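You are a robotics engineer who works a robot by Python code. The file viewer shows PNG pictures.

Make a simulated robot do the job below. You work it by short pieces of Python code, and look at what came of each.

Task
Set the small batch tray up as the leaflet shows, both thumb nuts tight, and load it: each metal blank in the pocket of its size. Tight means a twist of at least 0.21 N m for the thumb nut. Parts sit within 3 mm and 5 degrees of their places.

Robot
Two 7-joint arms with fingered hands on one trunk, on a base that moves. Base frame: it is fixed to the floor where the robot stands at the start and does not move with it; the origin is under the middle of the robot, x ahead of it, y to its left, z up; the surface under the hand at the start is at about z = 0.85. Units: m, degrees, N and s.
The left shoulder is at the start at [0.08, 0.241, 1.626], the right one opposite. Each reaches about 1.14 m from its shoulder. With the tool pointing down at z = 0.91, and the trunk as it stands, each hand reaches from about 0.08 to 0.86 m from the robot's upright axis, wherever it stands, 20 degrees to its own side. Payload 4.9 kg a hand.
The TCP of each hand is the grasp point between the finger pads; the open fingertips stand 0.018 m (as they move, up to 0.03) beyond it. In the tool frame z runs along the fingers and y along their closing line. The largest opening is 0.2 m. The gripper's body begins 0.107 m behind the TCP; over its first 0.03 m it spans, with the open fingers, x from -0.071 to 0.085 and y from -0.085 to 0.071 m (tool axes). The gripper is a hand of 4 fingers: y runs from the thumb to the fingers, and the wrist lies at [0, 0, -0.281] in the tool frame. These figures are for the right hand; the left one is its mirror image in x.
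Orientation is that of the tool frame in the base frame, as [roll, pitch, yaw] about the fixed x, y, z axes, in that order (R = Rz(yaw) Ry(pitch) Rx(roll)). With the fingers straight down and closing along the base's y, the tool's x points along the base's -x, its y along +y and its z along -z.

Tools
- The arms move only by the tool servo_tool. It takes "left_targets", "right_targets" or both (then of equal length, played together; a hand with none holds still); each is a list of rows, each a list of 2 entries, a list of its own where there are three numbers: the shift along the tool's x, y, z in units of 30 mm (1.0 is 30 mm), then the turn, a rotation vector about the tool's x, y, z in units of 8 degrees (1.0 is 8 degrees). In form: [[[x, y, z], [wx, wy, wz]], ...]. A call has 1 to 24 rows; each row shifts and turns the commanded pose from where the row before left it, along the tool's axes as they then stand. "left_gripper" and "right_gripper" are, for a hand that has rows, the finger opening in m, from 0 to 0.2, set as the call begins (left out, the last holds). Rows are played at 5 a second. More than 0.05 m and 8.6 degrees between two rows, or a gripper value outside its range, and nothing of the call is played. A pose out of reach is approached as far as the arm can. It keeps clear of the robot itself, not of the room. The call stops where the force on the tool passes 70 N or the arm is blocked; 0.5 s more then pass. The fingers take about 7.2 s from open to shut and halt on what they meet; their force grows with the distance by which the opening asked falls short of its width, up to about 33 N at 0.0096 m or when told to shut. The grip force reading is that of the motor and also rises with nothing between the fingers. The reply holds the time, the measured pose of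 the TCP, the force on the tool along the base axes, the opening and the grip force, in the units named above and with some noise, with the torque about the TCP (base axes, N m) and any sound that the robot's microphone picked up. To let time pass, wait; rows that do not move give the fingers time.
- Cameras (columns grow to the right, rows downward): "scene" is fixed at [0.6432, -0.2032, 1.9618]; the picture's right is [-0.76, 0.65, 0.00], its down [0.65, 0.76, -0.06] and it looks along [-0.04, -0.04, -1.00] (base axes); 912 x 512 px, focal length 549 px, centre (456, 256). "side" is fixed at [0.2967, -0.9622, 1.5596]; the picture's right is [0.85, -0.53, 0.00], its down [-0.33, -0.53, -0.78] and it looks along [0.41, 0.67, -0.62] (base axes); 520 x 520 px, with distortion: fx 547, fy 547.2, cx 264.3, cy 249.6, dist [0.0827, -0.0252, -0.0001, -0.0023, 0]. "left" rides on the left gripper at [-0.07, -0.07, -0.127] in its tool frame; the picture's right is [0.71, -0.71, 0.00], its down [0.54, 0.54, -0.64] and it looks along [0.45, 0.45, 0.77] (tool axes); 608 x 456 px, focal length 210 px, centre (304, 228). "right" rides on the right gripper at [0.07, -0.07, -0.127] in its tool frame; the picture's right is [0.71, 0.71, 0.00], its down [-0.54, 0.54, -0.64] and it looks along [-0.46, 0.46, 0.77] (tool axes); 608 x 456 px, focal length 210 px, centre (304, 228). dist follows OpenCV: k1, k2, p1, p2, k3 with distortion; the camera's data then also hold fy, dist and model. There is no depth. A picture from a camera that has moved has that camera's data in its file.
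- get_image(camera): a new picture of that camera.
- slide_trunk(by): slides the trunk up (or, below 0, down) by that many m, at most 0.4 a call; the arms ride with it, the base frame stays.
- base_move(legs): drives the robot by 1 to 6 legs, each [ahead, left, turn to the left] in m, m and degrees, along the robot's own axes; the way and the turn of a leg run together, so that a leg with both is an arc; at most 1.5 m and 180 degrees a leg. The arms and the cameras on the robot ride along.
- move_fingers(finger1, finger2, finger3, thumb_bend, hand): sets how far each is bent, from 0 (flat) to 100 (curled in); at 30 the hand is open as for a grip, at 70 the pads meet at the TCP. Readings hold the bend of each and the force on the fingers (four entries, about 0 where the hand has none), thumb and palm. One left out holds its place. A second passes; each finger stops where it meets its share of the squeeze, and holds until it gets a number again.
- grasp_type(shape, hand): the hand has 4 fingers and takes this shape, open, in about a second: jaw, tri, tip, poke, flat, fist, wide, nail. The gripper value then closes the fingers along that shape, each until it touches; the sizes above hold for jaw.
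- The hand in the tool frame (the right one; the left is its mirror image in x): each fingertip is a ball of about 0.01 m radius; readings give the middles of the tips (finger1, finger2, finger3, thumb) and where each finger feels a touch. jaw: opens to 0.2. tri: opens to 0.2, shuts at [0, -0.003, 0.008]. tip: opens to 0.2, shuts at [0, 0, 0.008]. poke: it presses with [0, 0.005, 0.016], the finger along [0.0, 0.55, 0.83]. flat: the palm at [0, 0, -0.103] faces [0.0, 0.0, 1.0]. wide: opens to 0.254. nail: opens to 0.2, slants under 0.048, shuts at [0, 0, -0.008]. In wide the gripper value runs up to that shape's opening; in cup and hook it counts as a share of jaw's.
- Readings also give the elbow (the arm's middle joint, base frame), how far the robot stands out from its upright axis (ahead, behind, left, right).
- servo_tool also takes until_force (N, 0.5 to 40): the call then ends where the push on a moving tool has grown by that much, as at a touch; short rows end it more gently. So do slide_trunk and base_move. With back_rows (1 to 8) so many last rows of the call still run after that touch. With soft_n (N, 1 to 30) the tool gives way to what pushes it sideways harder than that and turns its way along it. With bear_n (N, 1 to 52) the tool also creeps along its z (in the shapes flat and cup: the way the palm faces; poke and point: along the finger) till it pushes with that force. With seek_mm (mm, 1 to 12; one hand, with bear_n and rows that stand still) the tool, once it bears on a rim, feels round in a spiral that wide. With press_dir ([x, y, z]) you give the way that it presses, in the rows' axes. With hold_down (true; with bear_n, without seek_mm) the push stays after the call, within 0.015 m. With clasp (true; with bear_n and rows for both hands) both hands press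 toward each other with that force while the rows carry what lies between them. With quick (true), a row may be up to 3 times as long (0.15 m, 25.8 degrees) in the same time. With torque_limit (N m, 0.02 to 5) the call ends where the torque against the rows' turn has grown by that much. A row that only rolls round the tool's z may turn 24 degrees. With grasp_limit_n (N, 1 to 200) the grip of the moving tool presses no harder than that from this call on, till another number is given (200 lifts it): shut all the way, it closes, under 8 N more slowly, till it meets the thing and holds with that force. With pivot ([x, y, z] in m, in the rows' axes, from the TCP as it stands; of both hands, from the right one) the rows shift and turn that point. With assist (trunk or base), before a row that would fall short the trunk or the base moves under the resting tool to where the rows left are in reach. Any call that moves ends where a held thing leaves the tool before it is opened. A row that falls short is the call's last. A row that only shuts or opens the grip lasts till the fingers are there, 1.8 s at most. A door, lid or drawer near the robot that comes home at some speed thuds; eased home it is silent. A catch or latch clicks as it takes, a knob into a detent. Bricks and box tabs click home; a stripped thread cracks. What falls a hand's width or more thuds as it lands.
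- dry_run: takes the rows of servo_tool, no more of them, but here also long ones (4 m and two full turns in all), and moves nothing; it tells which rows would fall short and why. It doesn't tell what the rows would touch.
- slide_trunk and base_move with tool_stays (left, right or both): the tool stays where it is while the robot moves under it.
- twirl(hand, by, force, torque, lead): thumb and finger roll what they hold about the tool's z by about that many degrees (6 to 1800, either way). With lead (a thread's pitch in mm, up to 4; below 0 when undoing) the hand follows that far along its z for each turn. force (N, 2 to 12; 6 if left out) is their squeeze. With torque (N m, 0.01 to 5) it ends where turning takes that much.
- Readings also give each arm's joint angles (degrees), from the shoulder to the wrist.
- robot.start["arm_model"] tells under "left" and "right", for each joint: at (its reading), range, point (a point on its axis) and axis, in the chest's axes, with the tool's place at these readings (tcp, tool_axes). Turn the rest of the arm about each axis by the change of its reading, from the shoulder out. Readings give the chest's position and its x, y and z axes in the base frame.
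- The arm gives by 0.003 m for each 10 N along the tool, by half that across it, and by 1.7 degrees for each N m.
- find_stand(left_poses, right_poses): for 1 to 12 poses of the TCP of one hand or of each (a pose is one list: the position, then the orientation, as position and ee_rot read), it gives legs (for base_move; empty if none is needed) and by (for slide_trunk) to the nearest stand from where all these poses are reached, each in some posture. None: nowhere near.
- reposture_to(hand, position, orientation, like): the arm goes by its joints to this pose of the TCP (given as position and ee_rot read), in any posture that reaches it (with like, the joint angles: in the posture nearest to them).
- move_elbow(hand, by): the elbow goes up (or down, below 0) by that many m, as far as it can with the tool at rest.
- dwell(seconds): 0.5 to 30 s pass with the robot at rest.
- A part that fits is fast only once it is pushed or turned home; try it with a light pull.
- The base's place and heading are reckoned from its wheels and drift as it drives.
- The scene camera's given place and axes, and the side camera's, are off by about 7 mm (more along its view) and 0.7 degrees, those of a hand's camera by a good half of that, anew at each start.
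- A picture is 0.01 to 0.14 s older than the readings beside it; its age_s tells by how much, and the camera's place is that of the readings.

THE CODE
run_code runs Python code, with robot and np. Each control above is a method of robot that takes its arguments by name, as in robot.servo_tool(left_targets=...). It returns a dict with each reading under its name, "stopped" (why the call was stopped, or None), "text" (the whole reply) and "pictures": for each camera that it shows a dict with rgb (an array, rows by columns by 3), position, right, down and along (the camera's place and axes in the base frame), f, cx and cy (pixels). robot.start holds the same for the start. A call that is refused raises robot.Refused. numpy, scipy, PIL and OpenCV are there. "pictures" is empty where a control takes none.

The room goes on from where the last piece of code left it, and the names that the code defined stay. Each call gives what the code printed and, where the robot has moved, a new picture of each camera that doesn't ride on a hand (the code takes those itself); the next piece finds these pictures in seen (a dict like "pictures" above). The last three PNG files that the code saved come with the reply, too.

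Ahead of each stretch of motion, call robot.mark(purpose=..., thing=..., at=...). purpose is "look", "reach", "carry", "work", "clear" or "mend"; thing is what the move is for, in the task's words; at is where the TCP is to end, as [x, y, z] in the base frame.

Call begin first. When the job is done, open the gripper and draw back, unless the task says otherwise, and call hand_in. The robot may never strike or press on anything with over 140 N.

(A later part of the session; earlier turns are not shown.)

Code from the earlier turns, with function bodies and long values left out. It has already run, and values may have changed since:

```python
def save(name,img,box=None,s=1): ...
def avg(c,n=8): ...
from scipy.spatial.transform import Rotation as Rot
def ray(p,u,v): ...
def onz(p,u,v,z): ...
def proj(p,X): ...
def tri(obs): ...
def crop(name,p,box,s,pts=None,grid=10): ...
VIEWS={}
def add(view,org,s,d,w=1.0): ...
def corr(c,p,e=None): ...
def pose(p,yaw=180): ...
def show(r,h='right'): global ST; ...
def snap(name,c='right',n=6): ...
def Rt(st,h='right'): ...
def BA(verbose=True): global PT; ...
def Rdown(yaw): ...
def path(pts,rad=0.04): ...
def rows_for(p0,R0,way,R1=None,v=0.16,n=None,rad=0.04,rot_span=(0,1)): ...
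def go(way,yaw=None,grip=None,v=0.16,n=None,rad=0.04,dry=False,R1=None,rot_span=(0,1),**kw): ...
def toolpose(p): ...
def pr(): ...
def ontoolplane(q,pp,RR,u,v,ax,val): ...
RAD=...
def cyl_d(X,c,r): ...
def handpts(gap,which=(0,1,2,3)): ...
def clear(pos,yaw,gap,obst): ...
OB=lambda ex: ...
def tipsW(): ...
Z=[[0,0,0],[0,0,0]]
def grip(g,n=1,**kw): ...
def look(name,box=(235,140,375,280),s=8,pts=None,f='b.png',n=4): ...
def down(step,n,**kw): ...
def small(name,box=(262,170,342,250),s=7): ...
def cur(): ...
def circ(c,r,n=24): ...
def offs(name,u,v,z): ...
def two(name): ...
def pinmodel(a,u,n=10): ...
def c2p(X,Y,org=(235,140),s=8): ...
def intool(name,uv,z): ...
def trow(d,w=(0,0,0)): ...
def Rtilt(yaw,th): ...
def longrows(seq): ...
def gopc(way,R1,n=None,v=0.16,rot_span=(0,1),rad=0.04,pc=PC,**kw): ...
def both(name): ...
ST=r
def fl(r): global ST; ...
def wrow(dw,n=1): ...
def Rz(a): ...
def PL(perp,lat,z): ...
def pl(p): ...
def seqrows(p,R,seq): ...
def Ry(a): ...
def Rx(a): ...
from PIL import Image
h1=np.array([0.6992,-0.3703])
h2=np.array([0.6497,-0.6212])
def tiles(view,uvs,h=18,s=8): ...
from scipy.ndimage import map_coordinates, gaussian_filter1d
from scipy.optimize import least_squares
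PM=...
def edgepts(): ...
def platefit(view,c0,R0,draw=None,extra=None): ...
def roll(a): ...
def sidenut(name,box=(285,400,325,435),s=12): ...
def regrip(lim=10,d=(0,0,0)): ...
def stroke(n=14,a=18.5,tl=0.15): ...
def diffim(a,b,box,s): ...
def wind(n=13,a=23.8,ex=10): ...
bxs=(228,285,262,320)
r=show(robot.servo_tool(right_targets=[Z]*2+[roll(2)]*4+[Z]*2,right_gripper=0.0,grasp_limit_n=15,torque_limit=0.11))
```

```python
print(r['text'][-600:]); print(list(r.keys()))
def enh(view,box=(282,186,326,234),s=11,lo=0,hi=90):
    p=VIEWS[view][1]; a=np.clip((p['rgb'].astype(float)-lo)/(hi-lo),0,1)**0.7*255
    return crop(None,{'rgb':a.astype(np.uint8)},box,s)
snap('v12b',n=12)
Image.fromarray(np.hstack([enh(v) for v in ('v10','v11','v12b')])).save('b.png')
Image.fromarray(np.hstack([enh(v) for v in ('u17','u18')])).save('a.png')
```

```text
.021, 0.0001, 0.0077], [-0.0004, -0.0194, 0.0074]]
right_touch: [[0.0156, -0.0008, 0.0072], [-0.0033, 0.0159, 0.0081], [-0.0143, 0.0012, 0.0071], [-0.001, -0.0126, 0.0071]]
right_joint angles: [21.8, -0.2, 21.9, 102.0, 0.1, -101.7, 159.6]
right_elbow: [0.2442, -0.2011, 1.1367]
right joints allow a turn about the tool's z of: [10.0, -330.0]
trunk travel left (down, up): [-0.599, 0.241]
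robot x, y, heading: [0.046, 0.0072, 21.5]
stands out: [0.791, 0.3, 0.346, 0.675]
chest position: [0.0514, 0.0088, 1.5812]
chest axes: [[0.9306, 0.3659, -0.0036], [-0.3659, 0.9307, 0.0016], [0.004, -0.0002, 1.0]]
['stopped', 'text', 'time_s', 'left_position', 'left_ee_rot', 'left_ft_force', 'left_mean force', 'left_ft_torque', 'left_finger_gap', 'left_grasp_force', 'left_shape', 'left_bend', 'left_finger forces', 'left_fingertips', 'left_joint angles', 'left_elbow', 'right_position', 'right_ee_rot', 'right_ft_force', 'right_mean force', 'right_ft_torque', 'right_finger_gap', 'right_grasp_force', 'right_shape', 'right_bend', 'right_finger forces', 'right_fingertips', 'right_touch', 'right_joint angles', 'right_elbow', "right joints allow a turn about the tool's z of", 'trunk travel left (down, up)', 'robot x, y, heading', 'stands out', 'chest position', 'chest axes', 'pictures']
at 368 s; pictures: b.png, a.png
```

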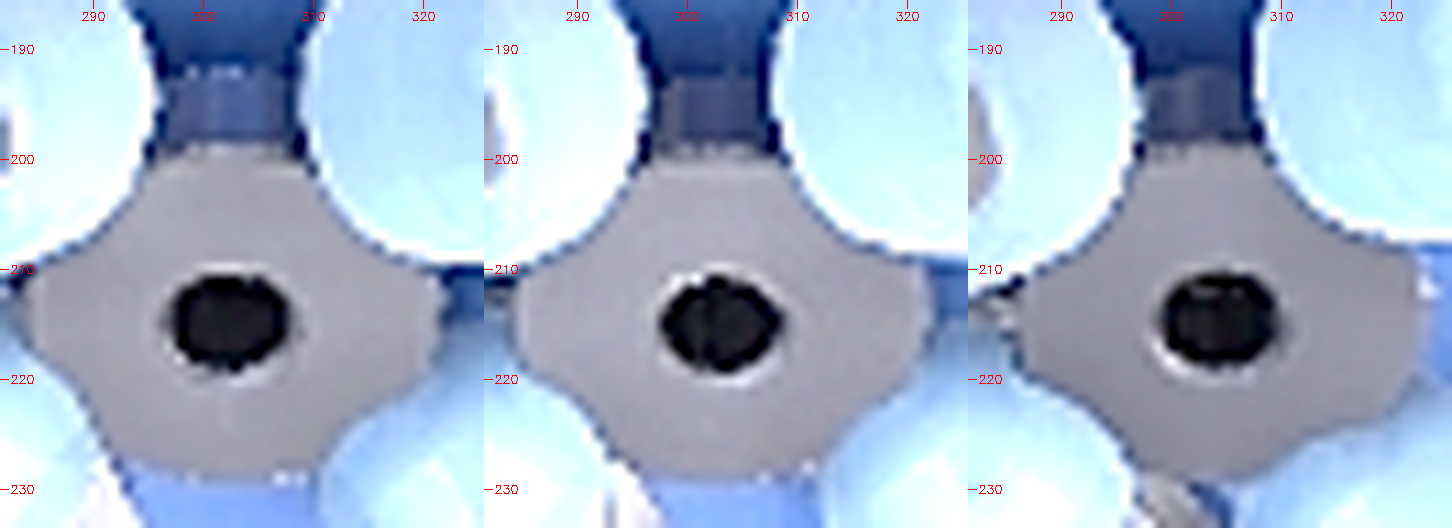

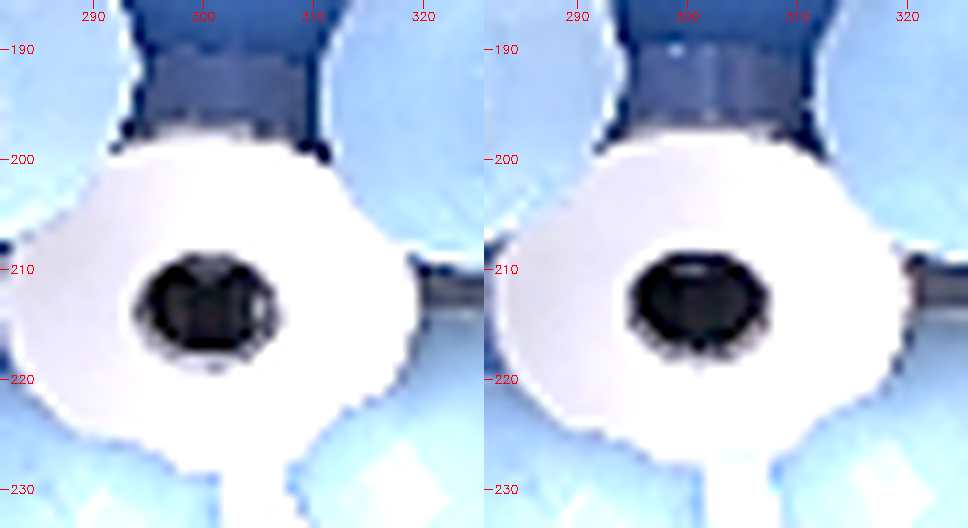

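```python
for k,(c,p) in VIEWS.items():
    st=p.get('st')
    if st and 'heard' in st['text'] and c=='right': print(k,st['time_s'],st.get('heard'),st['text'].split('heard')[1][:40])
r=wind(n=4,a=22.5,ex=0)
q=look('v13',box=(262,170,342,250),s=12,f='c.png',n=4,pts=[np.r_[toolpose(robot.get_image(camera='right')['pictures']['right'])[0][:2],0.888]]); print(cur()[0])
Image.fromarray(np.hstack([crop(None,VIEWS['sv92'][1],bxs,14),sidenut('sv13',bxs,14)])).save('a.png')
```

```text
right5 18.7 thud : thud
stopped in row 14 (right hand): t
right6 18.7 thud : thud
stopped in row 14 (right hand): t
t5 40.7 snap : snap
n13 201.7 snap : snap
t 369.7 stop None | pos [0.6308, -0.3582, 0.8936] [179.8, 0.0, -91.8] F [-0.6, -0.9, -0.6] T [-0.02, 0.02, -0.01] gap 0.0375 grip 0.0
   tips [[0.0293, -0.0003, 0.0078], [-0.0012, 0.0283, 0.0071], [-0.0275, -0.0005, 0.0079], [0.0, -0.0284, 0.0081]] ff [0.0, 0.0, 0.0, 0.0, 0.0, 0.0] q [21.8, -0.1, 21.9, 101.8, 0.0, -101.8, 159.5]
t 371.3 stop None | pos [0.6283, -0.3599, 0.8942] [179.9, 0.1, -2.3] F [0.0, 0.0, 0.2] T [0.01, 0.02, -0.02] gap 0.0379 grip 0.0
   tips [[0.0293, -0.0003, 0.0078], [-0.0001, 0.0291, 0.0082], [-0.0294, 0.0002, 0.0086], [0.0, -0.0284, 0.0081]] ff [0.0, 0.0, 0.0, 0.0, 0.0, 0.0] q [21.9, -0.3, 21.9, 102.0, 0.1, -101.8, 70.1]
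[ 0.629  -0.3602  0.8946]
at 371 s; pictures: scene, side, c.png, a.png
```

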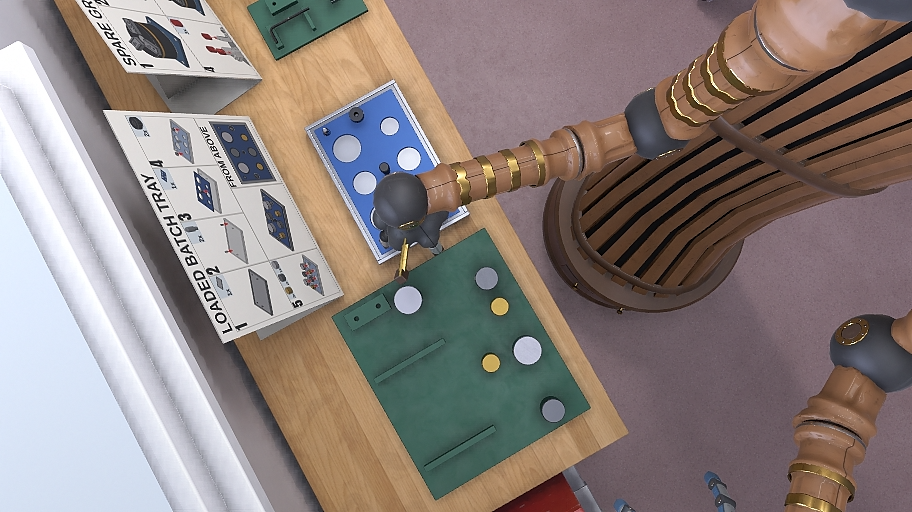

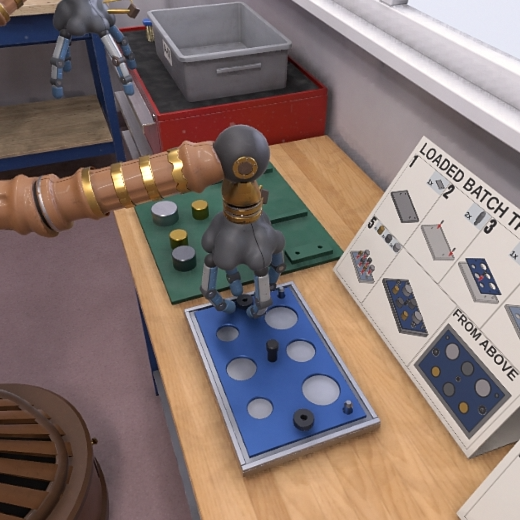

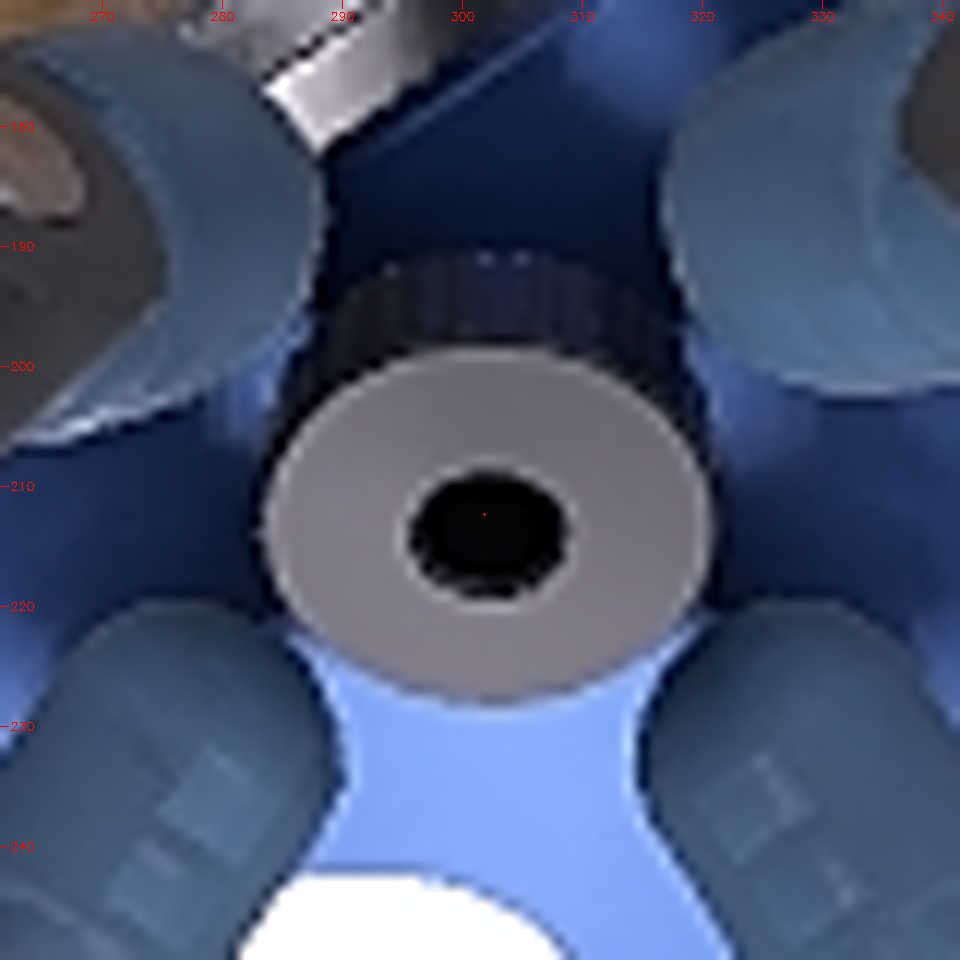

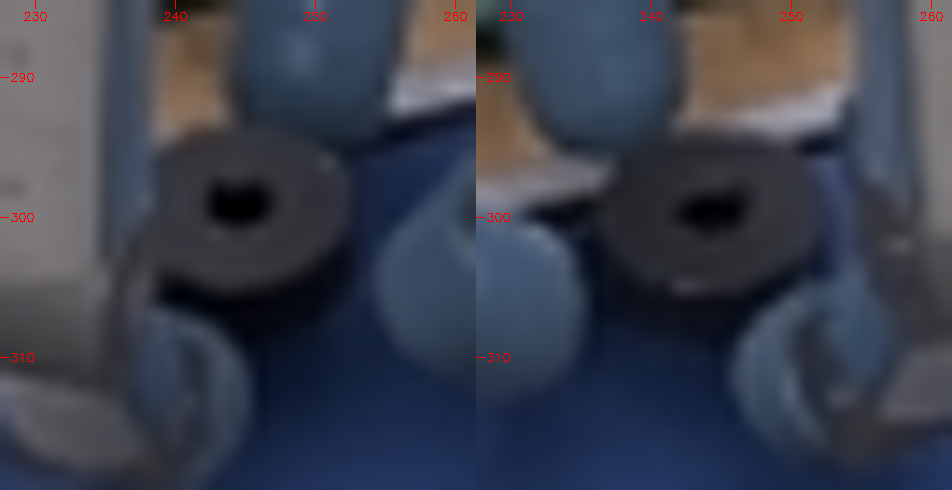

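```python
r=regrip(14,(0.0,0.0,-0.0013))
if r['right_grasp_force']<11: r=grip(0.0,n=2)
r=show(robot.servo_tool(right_targets=[roll(3)]*7,torque_limit=0.3)); print(r.get('heard'), r.get('right_touch'), r.get('right_mean force'))
Image.fromarray(np.hstack([crop(None,VIEWS['v13'][1],(270,180,340,250),8),small('v14',(270,180,340,250),8)])).save('b.png')
```

```text
t 372.6 stop None | pos [0.6291, -0.3582, 0.8911] [-179.9, 0.3, -2.5] F [1.2, 0.9, -0.5] T [0.0, -0.04, -0.02] gap 0.0221 grip 9.6
   tips [[0.0211, 0.0006, 0.0093], [-0.0008, 0.0216, 0.0089], [-0.0218, -0.0004, 0.0087], [0.0006, -0.0215, 0.0096]] ff [9.6, 9.4, 8.3, 0.1, 10.9, 0.1] q [21.9, -0.2, 21.9, 101.8, 0.1, -101.6, 70.2]
t 373.1 stop None | pos [0.6291, -0.3583, 0.891] [-179.9, 0.2, -2.5] F [0.5, 0.7, 0.3] T [0.03, 0.0, -0.02] gap 0.0225 grip 9.7
   tips [[0.0211, 0.0006, 0.0093], [0.0003, 0.0223, 0.0078], [-0.0218, -0.0004, 0.0087], [0.0006, -0.0215, 0.0096]] ff [9.9, 10.3, 8.3, 0.0, 11.5, 0.1] q [21.9, -0.3, 21.9, 101.8, 0.2, -101.6, 70.2]
t 375.0 stop stopped in row 6 (right hand): the torque grew by the amount asked; the commanded pose is now the measured one | pos [0.6298, -0.3587, 0.8919] [-179.8, 0.1, -17.3] F [-1.7, -0.7, 0.4] T [0.01, -0.01, 0.37] gap 0.0229 grip 14.5
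   tips [[0.0212, -0.0022, 0.0082], [0.003, 0.0221, 0.0079], [-0.0226, 0.0028, 0.0066], [-0.0002, -0.0214, 0.0084]] ff [15.1, 15.6, 12.3, 0.0, 15.8, 0.0] q [21.9, -0.4, 21.9, 101.8, 0.3, -101.4, 85.0]
None [[0.014, -0.0004, 0.0081], [0.0011, 0.0152, 0.0078], [-0.0155, 0.002, 0.0073], [0.0013, -0.0138, 0.0072]] None
at 375 s; pictures: scene, side, b.png
```

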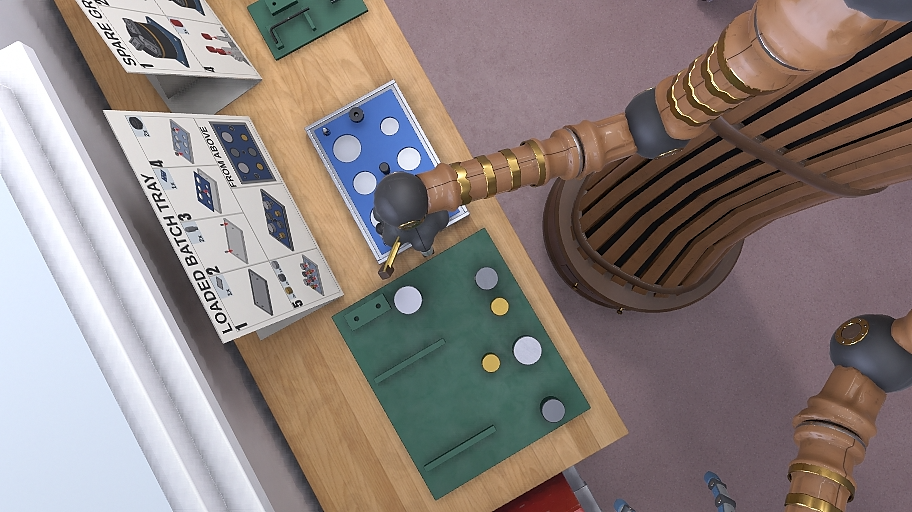

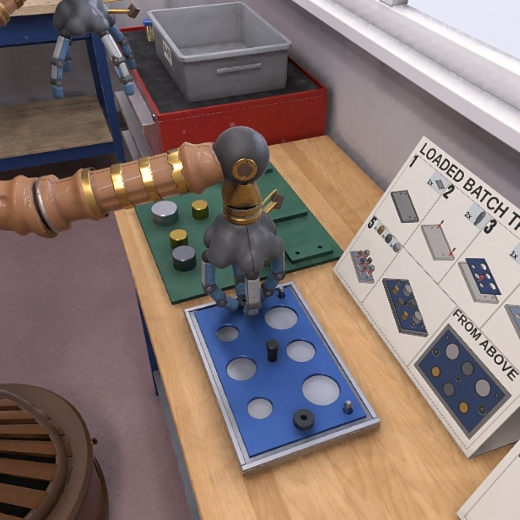

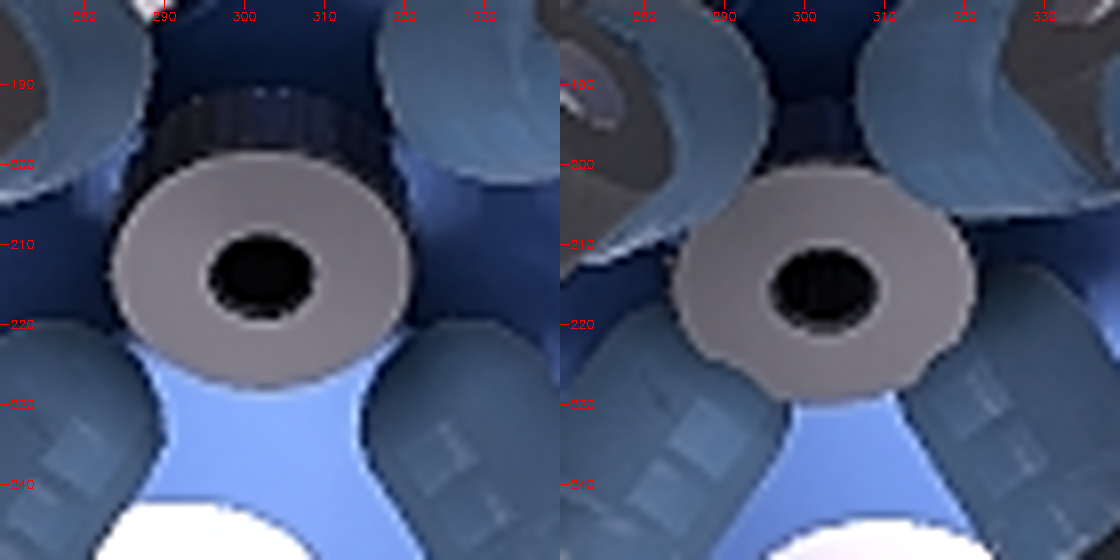

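```python
print(RAD)
CP=np.array([0.6073,-0.4827,0.8718]); RP=Rz(-10.95)
PK={k:CP+RP@np.r_[PM[k][:2],0] for k in('lL','lR','mF','mN','sL','sR')}
fix={'knob':(np.r_[CP[:2],0.906],0.010),'nutL':(np.array([0.629,-0.359,0.8885]),0.0145),'nutR':(np.array([0.5815,-0.6055,0.8885]),0.0145),'pinL':(np.r_[h1,0.891],0.006),'pinR':(np.r_[h2,0.891],0.006)}
BR={'alu1':0.028,'alu2':0.028,'steel1':0.023,'steel2':0.023,'brass1':0.018,'brass2':0.018}
order=[('alu1','lR'),('alu2','lL'),('brass2','sR'),('brass1','sL'),('steel1','mF'),('steel2','mN')]
loc={k:(PT[k],BR[k]) for k in BR}
for b,k in order:
    ob={**fix,**{n:v for n,v in loc.items() if n!=b}}
    a=[clear(np.r_[PT[b][:2],0.8885],y,2*BR[b]+0.014,ob)[0] for y in range(0,90,10)]
    c=[clear(np.r_[PK[k][:2],0.895],y,2*BR[b]+0.010,ob)[0] for y in range(0,90,10)]
    print(b,[(n[:6],int(d)) for n,d in a]); print('  ',k,PK[k],[(n[:6],int(d)) for n,d in c])
    loc[b]=(np.r_[PK[k][:2],0.897],BR[b])
S=corr('scene',VIEWS['sceneV'][1]); PR={'l':0.030,'m':0.025,'s':0.020}
crop('a.png',S,(295,70,480,275),5,pts=proj(S,np.concatenate([circ(PK[k],PR[k[0]]) for k in PK])))
S=corr('scene',snap('sceneW','scene',5))
crop('b.png',S,(380,255,580,435),6,pts=proj(S,np.concatenate([circ(PT[k],BR[k]) for k in BR])))
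```

```text
{'alu1': 0.028, 'alu2': 0.028, 'steel1': 0.0228, 'steel2': 0.0228, 'brass1': 0.018, 'brass2': 0.018, 'nut1': 0.0145, 'nut2': 0.0145, 'pinA': 0.006, 'pinB': 0.006, 'knob': 0.01}
alu1 [('pinL', 49), ('pinL', 57), ('pinL', 67), ('nutL', 66), ('pinL', 58), ('pinL', 50), ('pinL', 44), ('pinL', 42), ('pinL', 44)]
   lR [ 0.6389 -0.5701  0.8718] [('pinR', -6), ('pinR', -11), ('pinR', -9), ('nutR', -5), ('nutR', -4), ('nutR', 0), ('nutR', 7), ('pinR', 9), ('pinR', 1)]
alu2 [('brass2', 0), ('brass2', 9), ('brass2', 18), ('brass2', 16), ('brass2', 7), ('brass2', -1), ('brass2', -7), ('brass2', -9), ('brass2', -6)]
   lL [ 0.6689 -0.4139  0.8718] [('pinL', 12), ('nutL', 6), ('nutL', 0), ('nutL', -4), ('nutL', -5), ('pinL', -10), ('pinL', -10), ('pinL', -3), ('pinL', 4)]
brass2 [('brass1', 49), ('brass1', 40), ('brass1', 33), ('brass1', 29), ('brass1', 27), ('brass1', 28), ('brass1', 32), ('brass1', 39), ('brass1', 47)]
   sR [ 0.5436 -0.5494  0.8718] [('alu1', 9), ('nutR', 8), ('nutR', 3), ('nutR', 1), ('nutR', 1), ('nutR', 4), ('nutR', 9), ('alu1', 8), ('alu1', 7)]
brass1 [('steel1', -12), ('steel1', -7), ('steel1', 0), ('steel1', 7), ('steel1', 0), ('steel1', -7), ('steel1', -12), ('steel1', -12), ('steel1', -12)]
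   sL [ 0.5729 -0.3974  0.8718] [('alu2', 8), ('nutL', 9), ('nutL', 4), ('nutL', 1), ('nutL', 1), ('nutL', 4), ('nutL', 9), ('alu2', 8), ('alu2', 7)]
steel1 [('nutL', 87), ('nutL', 86), ('nutL', 87), ('nutL', 91), ('nutL', 98), ('nutL', 107), ('nutL', 109), ('nutL', 100), ('nutL', 92)]
   mF [ 0.6557 -0.4923  0.8718] [('knob', -12), ('knob', -4), ('alu2', 3), ('knob', 10), ('knob', 8), ('knob', 1), ('knob', -6), ('knob', -12), ('knob', -12)]
steel2 [('nutL', 352), ('nutL', 354), ('nutL', 359), ('nutL', 367), ('nutL', 376), ('nutL', 368), ('nutL', 360), ('nutL', 355), ('nutL', 352)]
   mN [ 0.5561 -0.4733  0.8718] [('knob', -12), ('knob', -3), ('knob', 4), ('knob', 11), ('knob', 11), ('knob', 3), ('knob', -4), ('knob', -12), ('knob', -12)]
at 375 s; pictures: a.png, b.png
```

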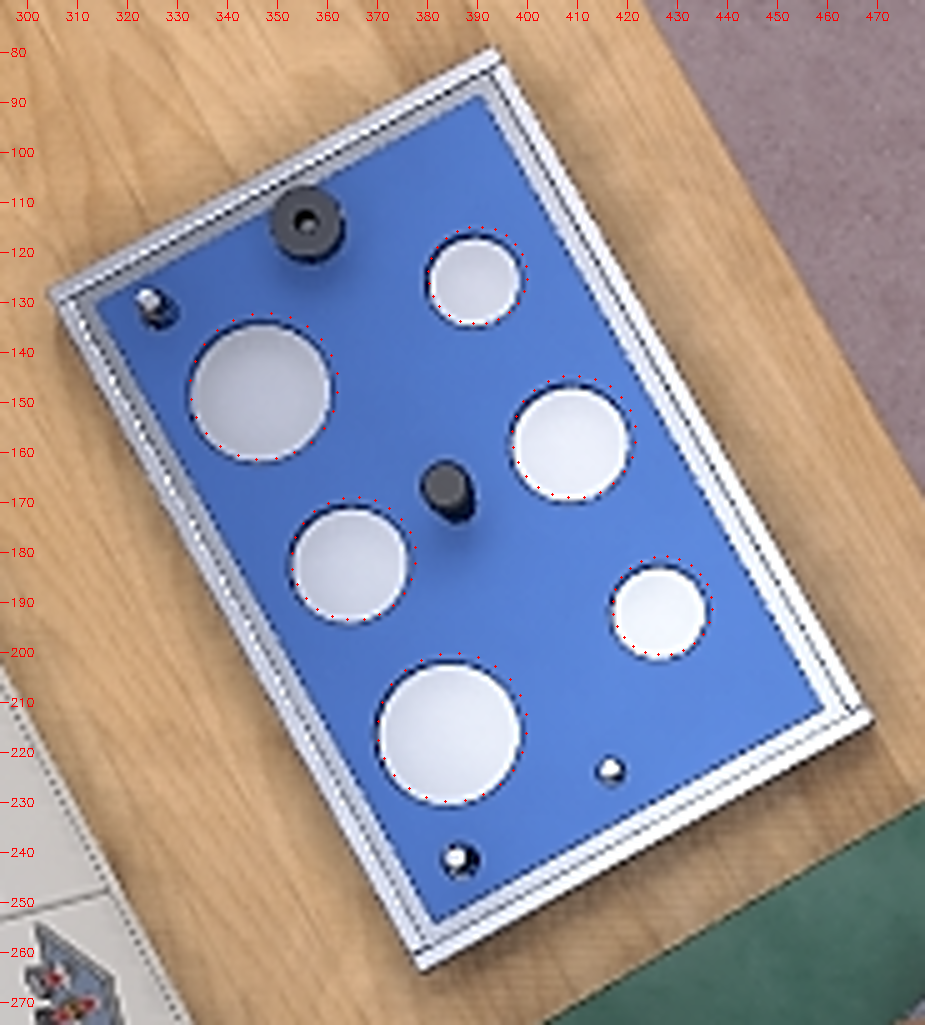

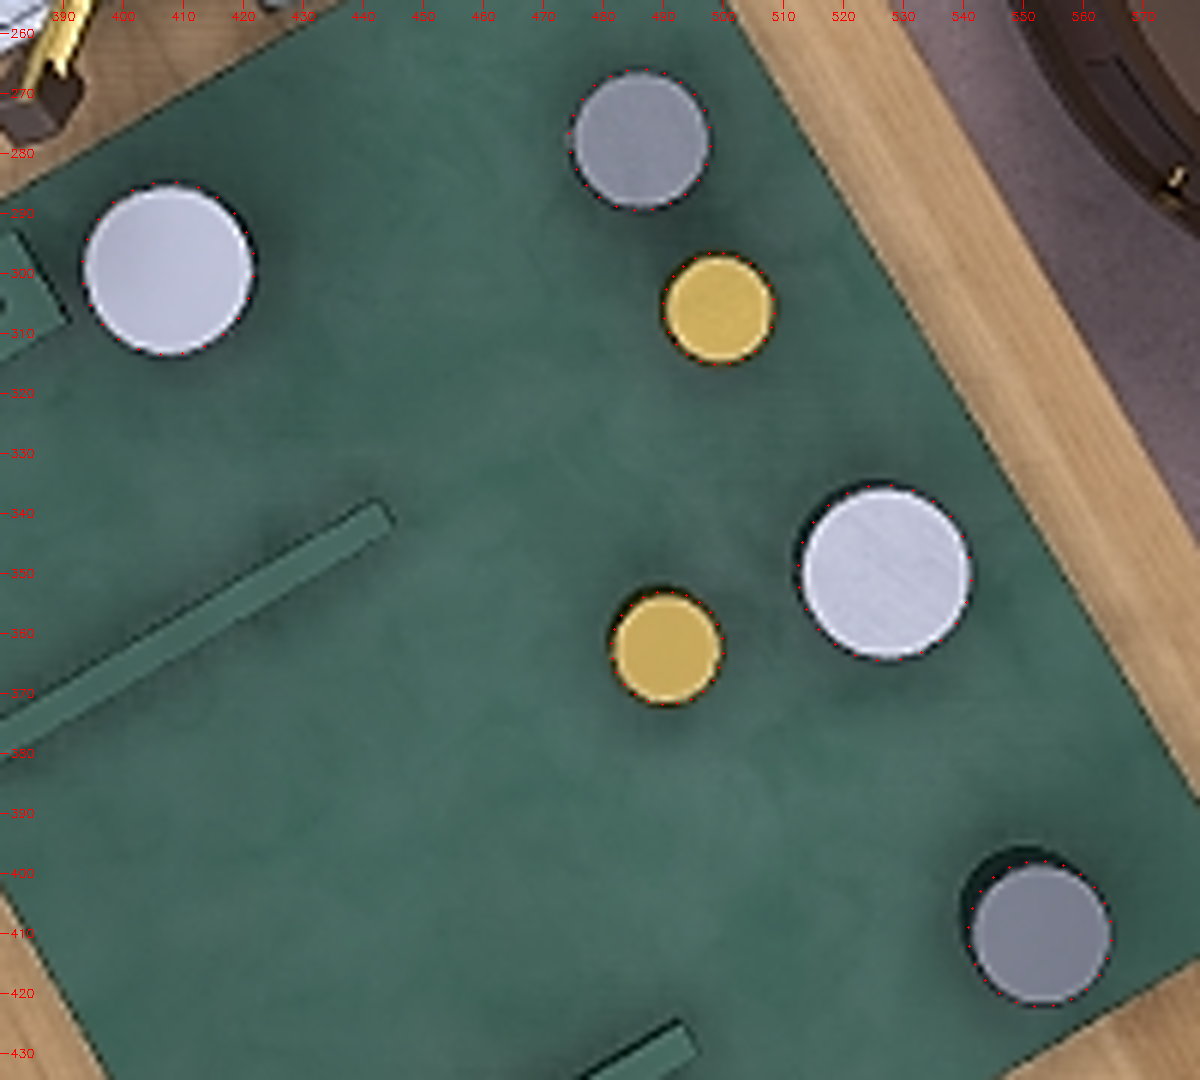

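```python
def fitcircle(view,c0,r0,w=0.005,sign=-1,chan=None,draw='c.png',box=(240,140,365,265),s=8):
    p=VIEWS[view][1]; q=corr('right',p); f=p['rgb'].astype(float); g=f[...,0] if chan is None else chan(f)
    c=np.array(c0,float); rad=r0; A=np.radians(np.arange(0,360,4)); D=np.c_[np.cos(A),np.sin(A),0*A]
    for ww in (w,0.002):
        rs=np.arange(rad-ww,rad+ww,0.0001); X=[]
        for d in D:
            uv=proj(q,c+rs[:,None]*d); gr=sign*gaussian_filter1d(map_coordinates(g,[uv[:,1],uv[:,0]],order=1),5,order=1); j=gr.argmax()
            if gr[j]>1.0 and 0<j<len(rs)-1: X.append((c+rs[j]*d)[:2])
        X=np.array(X); best=None; rng=np.random.default_rng(0)
        for _ in range(600):
            T=X[rng.choice(len(X),3,replace=False)]
            try: m=np.linalg.solve(np.c_[2*T,np.ones(3)],(T**2).sum(1))
            except Exception: continue
            rr=np.sqrt(m[2]+m[:2]@m[:2])
            if abs(rr-r0)>0.0016: continue
            inl=np.abs(np.linalg.norm(X-m[:2],axis=1)-rr)<0.0004
            if best is None or inl.sum()>best.sum(): best=inl
        T=X[best]; m=np.linalg.lstsq(np.c_[2*T,np.ones(len(T))],(T**2).sum(1),rcond=None)[0]; c[:2]=m[:2]; rad=np.sqrt(m[2]+m[:2]@m[:2])
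    o=c-toolpose(p)[0]; print(view,'inliers',best.sum(),'r',round(rad*1000,1),'centre',c,'off',(o*1000).round(1))
    if draw: crop(draw,q,box,s,pts=proj(q,np.r_[np.c_[T,np.full(len(T),c[2])],[c]]))
    return o,rad,best.sum()
NAME={'alu':'large aluminium blank','ste':'medium steel blank','bra':'small brass blank'}
def reach(b,yaw,zt=0.95):
    t=PT[b][:2]+np.array([-0.001,0.0003]); p,R=cur()
    robot.mark(purpose='reach',thing=NAME[b[:3]],at=[float(t[0]),float(t[1]),0.8885])
    r=go([np.r_[p[:2],zt],np.r_[t,zt],np.r_[t,0.924]],yaw=yaw,grip=2*BR[b]+0.014,rad=0.022,v=0.19,rot_span=(0.2,0.95))
    snap('h'+b,n=3); return fitcircle('h'+b,np.r_[t,0.890],BR[b]-0.001)
robot.mark(purpose='clear',thing='second thumb nut',at=[0.63,-0.359,0.94])
r=grip(0.036,n=1,grasp_limit_n=200); print(r.get('heard'))
o,rad,ni=reach('alu1',15)
```

```text
t 376.4 stop None | pos [0.6302, -0.3584, 0.8918] [-179.9, 0.1, -17.7] F [0.7, 0.2, -0.9] T [-0.03, -0.04, 0.01] gap 0.0368 grip 0.0
   tips [[0.0273, 0.0, 0.0082], [0.0002, 0.0283, 0.0078], [-0.0284, -0.0009, 0.0088], [-0.0003, -0.0283, 0.008]] ff [0.1, 0.1, 0.1, 0.1, 0.1, 0.0] q [21.9, -0.3, 21.9, 101.8, 0.3, -101.4, 85.5]
None
t 378.7 stop None | pos [0.7389, -0.2544, 0.922] [180.0, 0.2, 14.9] F [0.0, -0.3, -0.2] T [0.0, 0.01, 0.01] gap 0.0708 grip 0.1
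   tips [[0.0451, -0.0002, 0.0078], [0.0, 0.0447, 0.0078], [-0.0457, -0.0001, 0.0079], [0.0003, -0.0451, 0.0082]] ff [0.1, 0.0, 0.0, 0.0, 0.0, 0.1] q [16.3, 10.4, 14.5, 93.7, -2.7, -103.7, 65.2]
halu1 inliers 81 r 26.5 centre [ 0.7391 -0.2541  0.89  ] off [  1.4   1.3 -32.3]
at 379 s; pictures: scene, side, c.png
```

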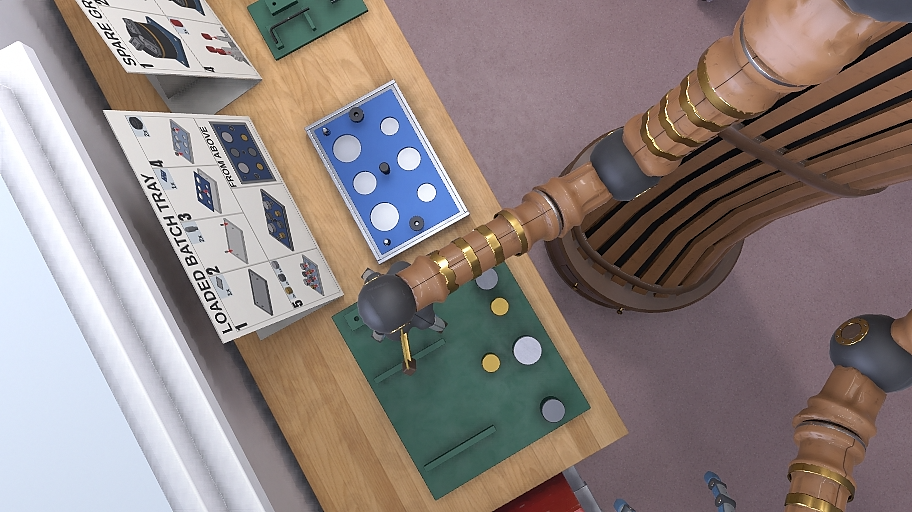

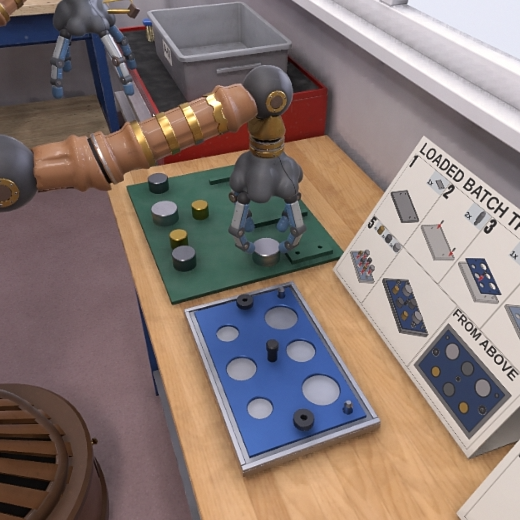

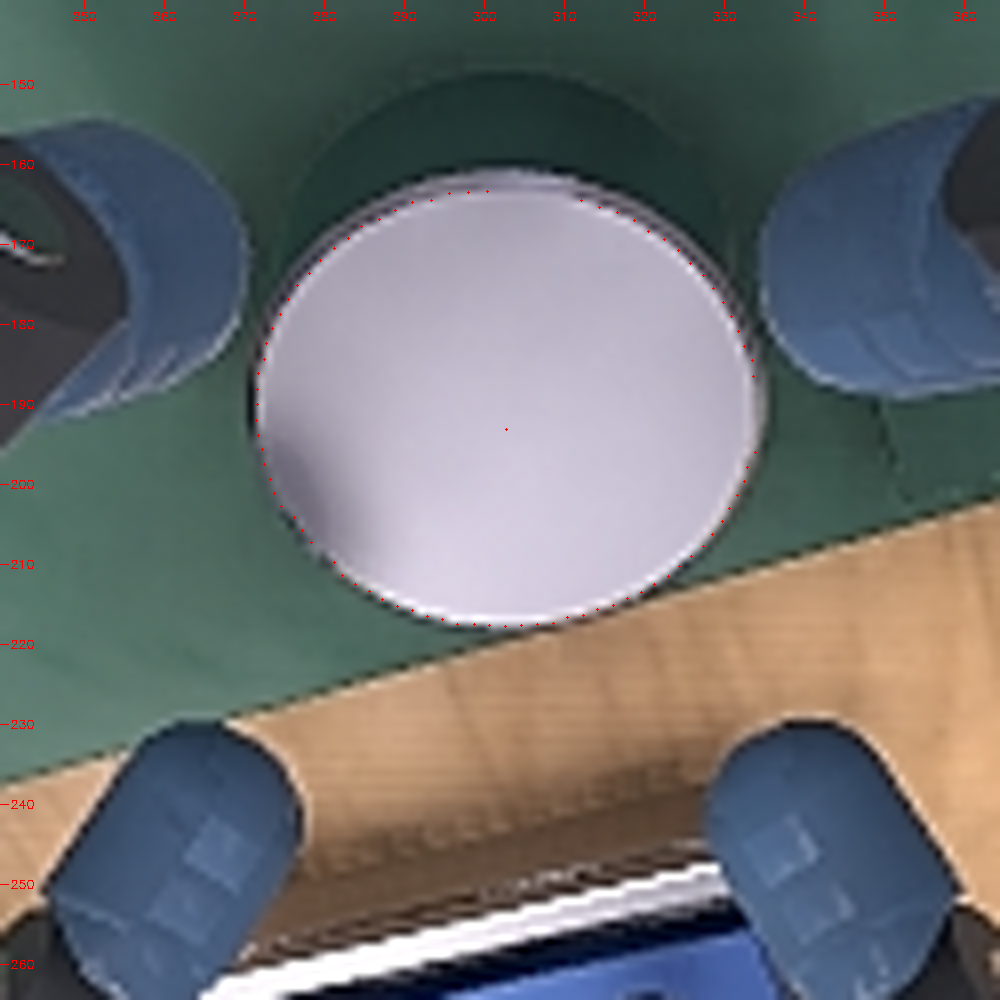

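```python
def pick(b,o,lim=11):
    p,R=cur(); yaw=Rot.from_matrix(R).as_euler('xyz',degrees=True)[2]
    r=go([np.r_[p[:2]+o[:2],0.8885]],yaw=yaw,n=4)
    assert np.linalg.norm(r['right_ft_force'])<4
    r=grip(0.0,n=1,grasp_limit_n=lim)
    if min(np.array(r['right_finger forces'])[[0,1,2,4]])<4: r=grip(0.0,n=3)
    print(r.get('right_touch')); assert min(np.array(r['right_finger forces'])[[0,1,2,4]])>=4
    p,R=cur(); snap('g'+b,n=2)
    og,_,_=fitcircle('g'+b,np.r_[p[:2],0.890],BR[b]-0.0013,draw=None)
    return toolpose(VIEWS['g'+b][1])[1].T@og
def carry(b,k,yaw,bt,zt=0.957):
    p,R=cur(); t=PK[k][:2]-(Rdown(yaw)@bt)[:2]
    robot.mark(purpose='carry',thing=NAME[b[:3]],at=[float(t[0]),float(t[1]),0.895])
    r=go([np.r_[p[:2],zt],np.r_[t,zt],np.r_[t,0.928]],yaw=yaw,rad=0.02,v=0.16,rot_span=(0.15,0.85)); print(r.get('right_touch'),r.get('heard'))
    pv=snap('o'+b,n=3); q=corr('right',pv); tp,tR=toolpose(pv)
    ob,_,_=fitcircle('o'+b,tp+tR@bt,BR[b]-0.0013,w=0.003,draw=None)
    print('in tool',(bt*1000).round(1),(tR.T@ob*1000).round(1))
    crop('c.png',q,(190,100,415,280),5,pts=proj(q,np.concatenate([circ(PK[j],PR[j[0]]+0.0008) for j in PK])))
    return ob
bt=pick('alu1',o); ob=carry('alu1','lR',-23,bt)
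```

```text
t 379.8 stop None | pos [0.7388, -0.2527, 0.8906] [180.0, 0.2, 14.8] F [0.3, -0.4, -0.3] T [-0.03, -0.04, -0.01] gap 0.0708 grip 0.0
   tips [[0.0451, -0.0002, 0.0078], [0.0, 0.0447, 0.0078], [-0.0457, -0.0001, 0.0079], [0.0003, -0.0451, 0.0082]] ff [0.0, 0.1, 0.0, 0.0, 0.0, 0.0] q [16.1, 10.2, 14.5, 89.5, -2.6, -99.3, 65.6]
t 381.9 stop None | pos [0.7404, -0.2518, 0.8923] [180.0, 0.1, 14.8] F [0.5, 0.9, 1.0] T [0.03, 0.03, -0.01] gap 0.0536 grip 11.5
   tips [[0.0337, -0.0002, 0.0071], [0.0007, 0.0349, 0.0082], [-0.0374, 0.0008, 0.0083], [-0.001, -0.0352, 0.0076]] ff [8.6, 9.9, 9.7, 0.0, 9.3, 0.0] q [16.1, 10.2, 14.5, 89.6, -2.6, -99.3, 65.6]
[[0.0266, -0.0003, 0.0071], [-0.0011, 0.028, 0.008], [-0.029, -0.0002, 0.0085], [-0.001, -0.0283, 0.0065]]
galu1 inliers 79 r 27.1 centre [ 0.7395 -0.2557  0.89  ] off [-1.9 -2.3 -1.8]
t 386.2 stop None | pos [0.6417, -0.5698, 0.9264] [-179.9, -0.3, -22.8] F [0.2, 0.1, -1.9] T [0.02, -0.01, 0.01] gap 0.0536 grip 10.8
   tips [[0.0337, -0.0002, 0.0071], [0.0007, 0.0349, 0.0082], [-0.0374, 0.0008, 0.0083], [-0.001, -0.0352, 0.0076]] ff [8.6, 9.5, 9.9, 0.0, 8.9, 0.0] q [39.0, 17.6, 31.4, 86.8, -8.9, -101.4, 63.3]
[[0.0271, 0.0014, 0.0071], [-0.0016, 0.0274, 0.0083], [-0.0292, 0.0002, 0.0074], [-0.0001, -0.0279, 0.0071]] None
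oalu1 inliers 88 r 27.0 centre [ 0.639  -0.5708  0.9235] off [-3.  -0.7 -1.9]
in tool [-2.4  1.7  1.8] [-2.5  1.8  1.8]
at 386 s; pictures: scene, side, c.png
```

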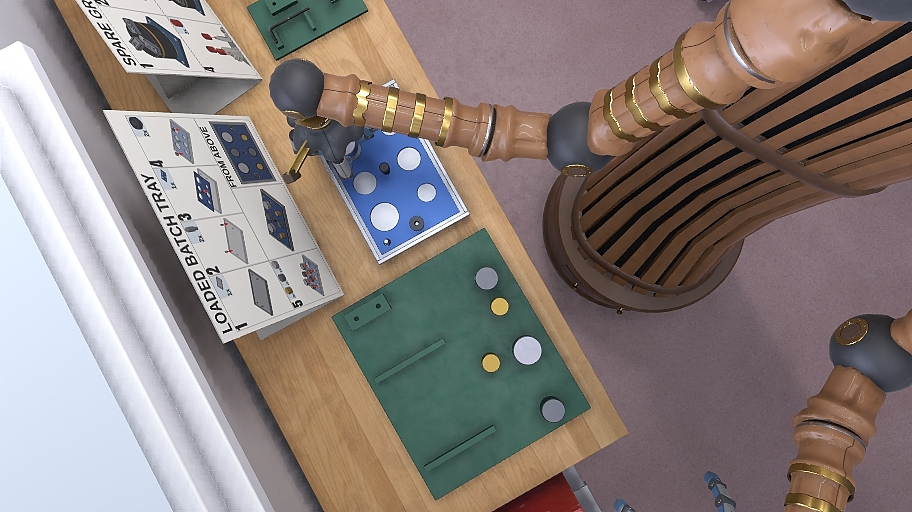

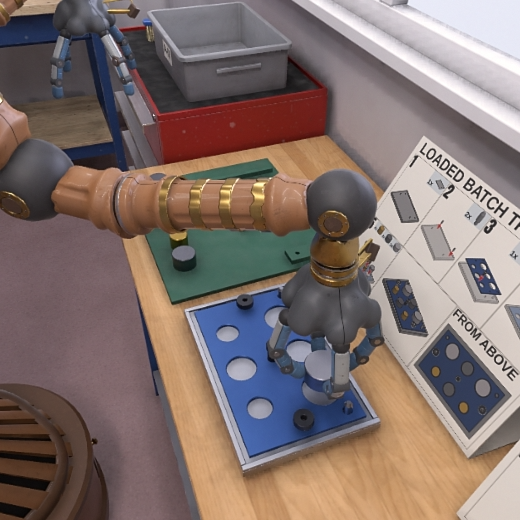

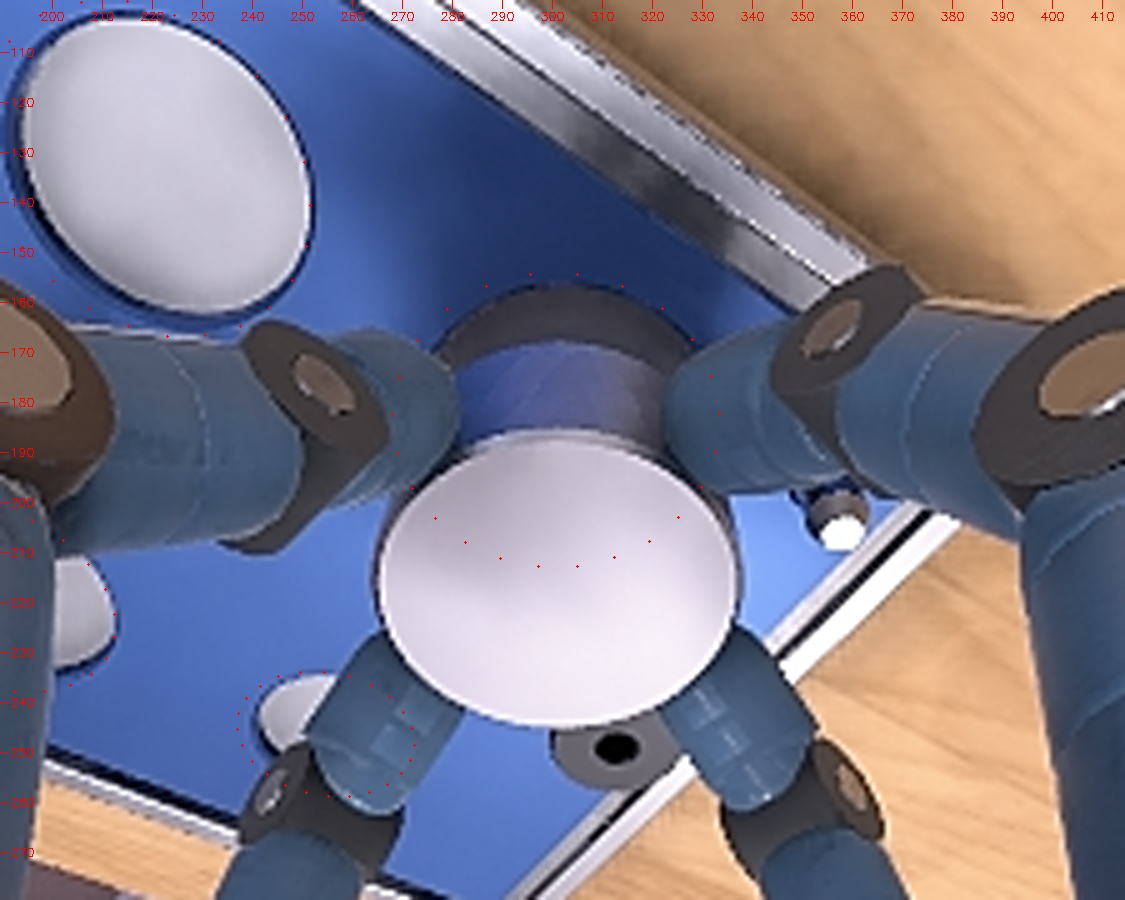

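```python
LM={'pinR':np.r_[h2,0.891],'pinL':np.r_[h1,0.891],'nutR':np.array([0.5815,-0.6055,0.8885]),'nutL':np.array([0.629,-0.359,0.8885]),'knob':np.r_[CP[:2],0.906]}
def lmshift(view,obs):
    q=corr('right',VIEWS[view][1])
    def res(x): return np.r_[np.concatenate([proj(q,(LM[k] if k in LM else PK[k])+x)[0]-np.array(u) for k,u in obs.items()])/0.6,x[2]/0.0015]
    s=least_squares(res,np.zeros(3),x_scale=0.001); print('shift',(s.x*1000).round(1),s.fun.round(1)); return s.x
def heldc():
    t=np.array(ST['right_fingertips']); u=np.array(ST['right_touch'],float)
    return np.array([(t[0,0]+t[2,0]+u[0,0]+u[2,0])/4,(t[1,1]+t[3,1]+u[1,1]+u[3,1])/4,0.029])
def place(b,k,sh,uf):
    tp,tR=toolpose(VIEWS['o'+b][1]); p,R=cur(); yaw=Rot.from_matrix(R).as_euler('xyz',degrees=True)[2]
    d=PK[k]+sh-tp-Rdown(yaw)@heldc(); print('corr',(d*1000).round(1),heldc())
    r=go([p+np.array([d[0],d[1],d[2]+0.005])],yaw=yaw,n=4)
    r=down(0.002,10,until_force=uf); print(r.get('right_touch'),r.get('heard'),cur()[0])
    q=look('p'+b,box=(215,125,390,280),s=6,f='c.png',n=3)
    ps=snap('sp'+b,'side',3); q2=corr('side',ps); c=proj(q2,PK[k])[0].astype(int)
    crop('a.png',q2,(c[0]-45,c[1]-50,c[0]+45,c[1]+30),11)
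sh=lmshift('oalu1',{'pinR':(358.7,206.1),'nutR':(312.9,249.1)})
place('alu1','lR',sh,5)
```

```text
shift [ 0.  -1.7 -0.2] [ 0.4  0.3 -0.5 -0.4 -0.1]
corr [ -1.8  -2.5 -24.8] [-0.0015 -0.0002  0.029 ]
t 387.5 stop None | pos [0.6401, -0.5721, 0.9073] [-179.9, -0.2, -22.8] F [-0.3, 0.3, -1.8] T [0.0, -0.01, -0.03] gap 0.0536 grip 11.3
   tips [[0.0337, -0.0002, 0.0071], [0.0007, 0.0349, 0.0082], [-0.0374, 0.0008, 0.0083], [-0.001, -0.0352, 0.0076]] ff [8.6, 9.5, 9.9, 0.0, 8.9, 0.0] q [39.4, 17.5, 31.6, 84.3, -8.9, -98.9, 63.1]
t 389.6 stop stopped in row 8 (right hand): the force on the tool changed by as much as was asked; the commanded pose now lies on the row's line, as far along as the tool got | pos [0.6414, -0.5707, 0.8953] [179.9, -0.1, -22.8] F [0.5, -0.5, -1.5] T [-0.02, 0.03, -0.05] gap 0.0532 grip 10.7
   tips [[0.0337, -0.0002, 0.0071], [0.0007, 0.0349, 0.0082], [-0.0374, 0.0008, 0.0083], [0.0001, -0.0337, 0.0077]] ff [8.3, 9.5, 10.2, 0.0, 8.5, 0.0] q [39.3, 17.5, 31.6, 82.7, -9.0, -97.5, 63.4]
[[0.0265, 0.0012, 0.0072], [-0.0018, 0.0278, 0.0073], [-0.0292, -0.0006, 0.0078], [-0.0014, -0.027, 0.0067]] None [ 0.6405 -0.5715  0.8961]
at 390 s; pictures: scene, side, c.png, a.png
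```

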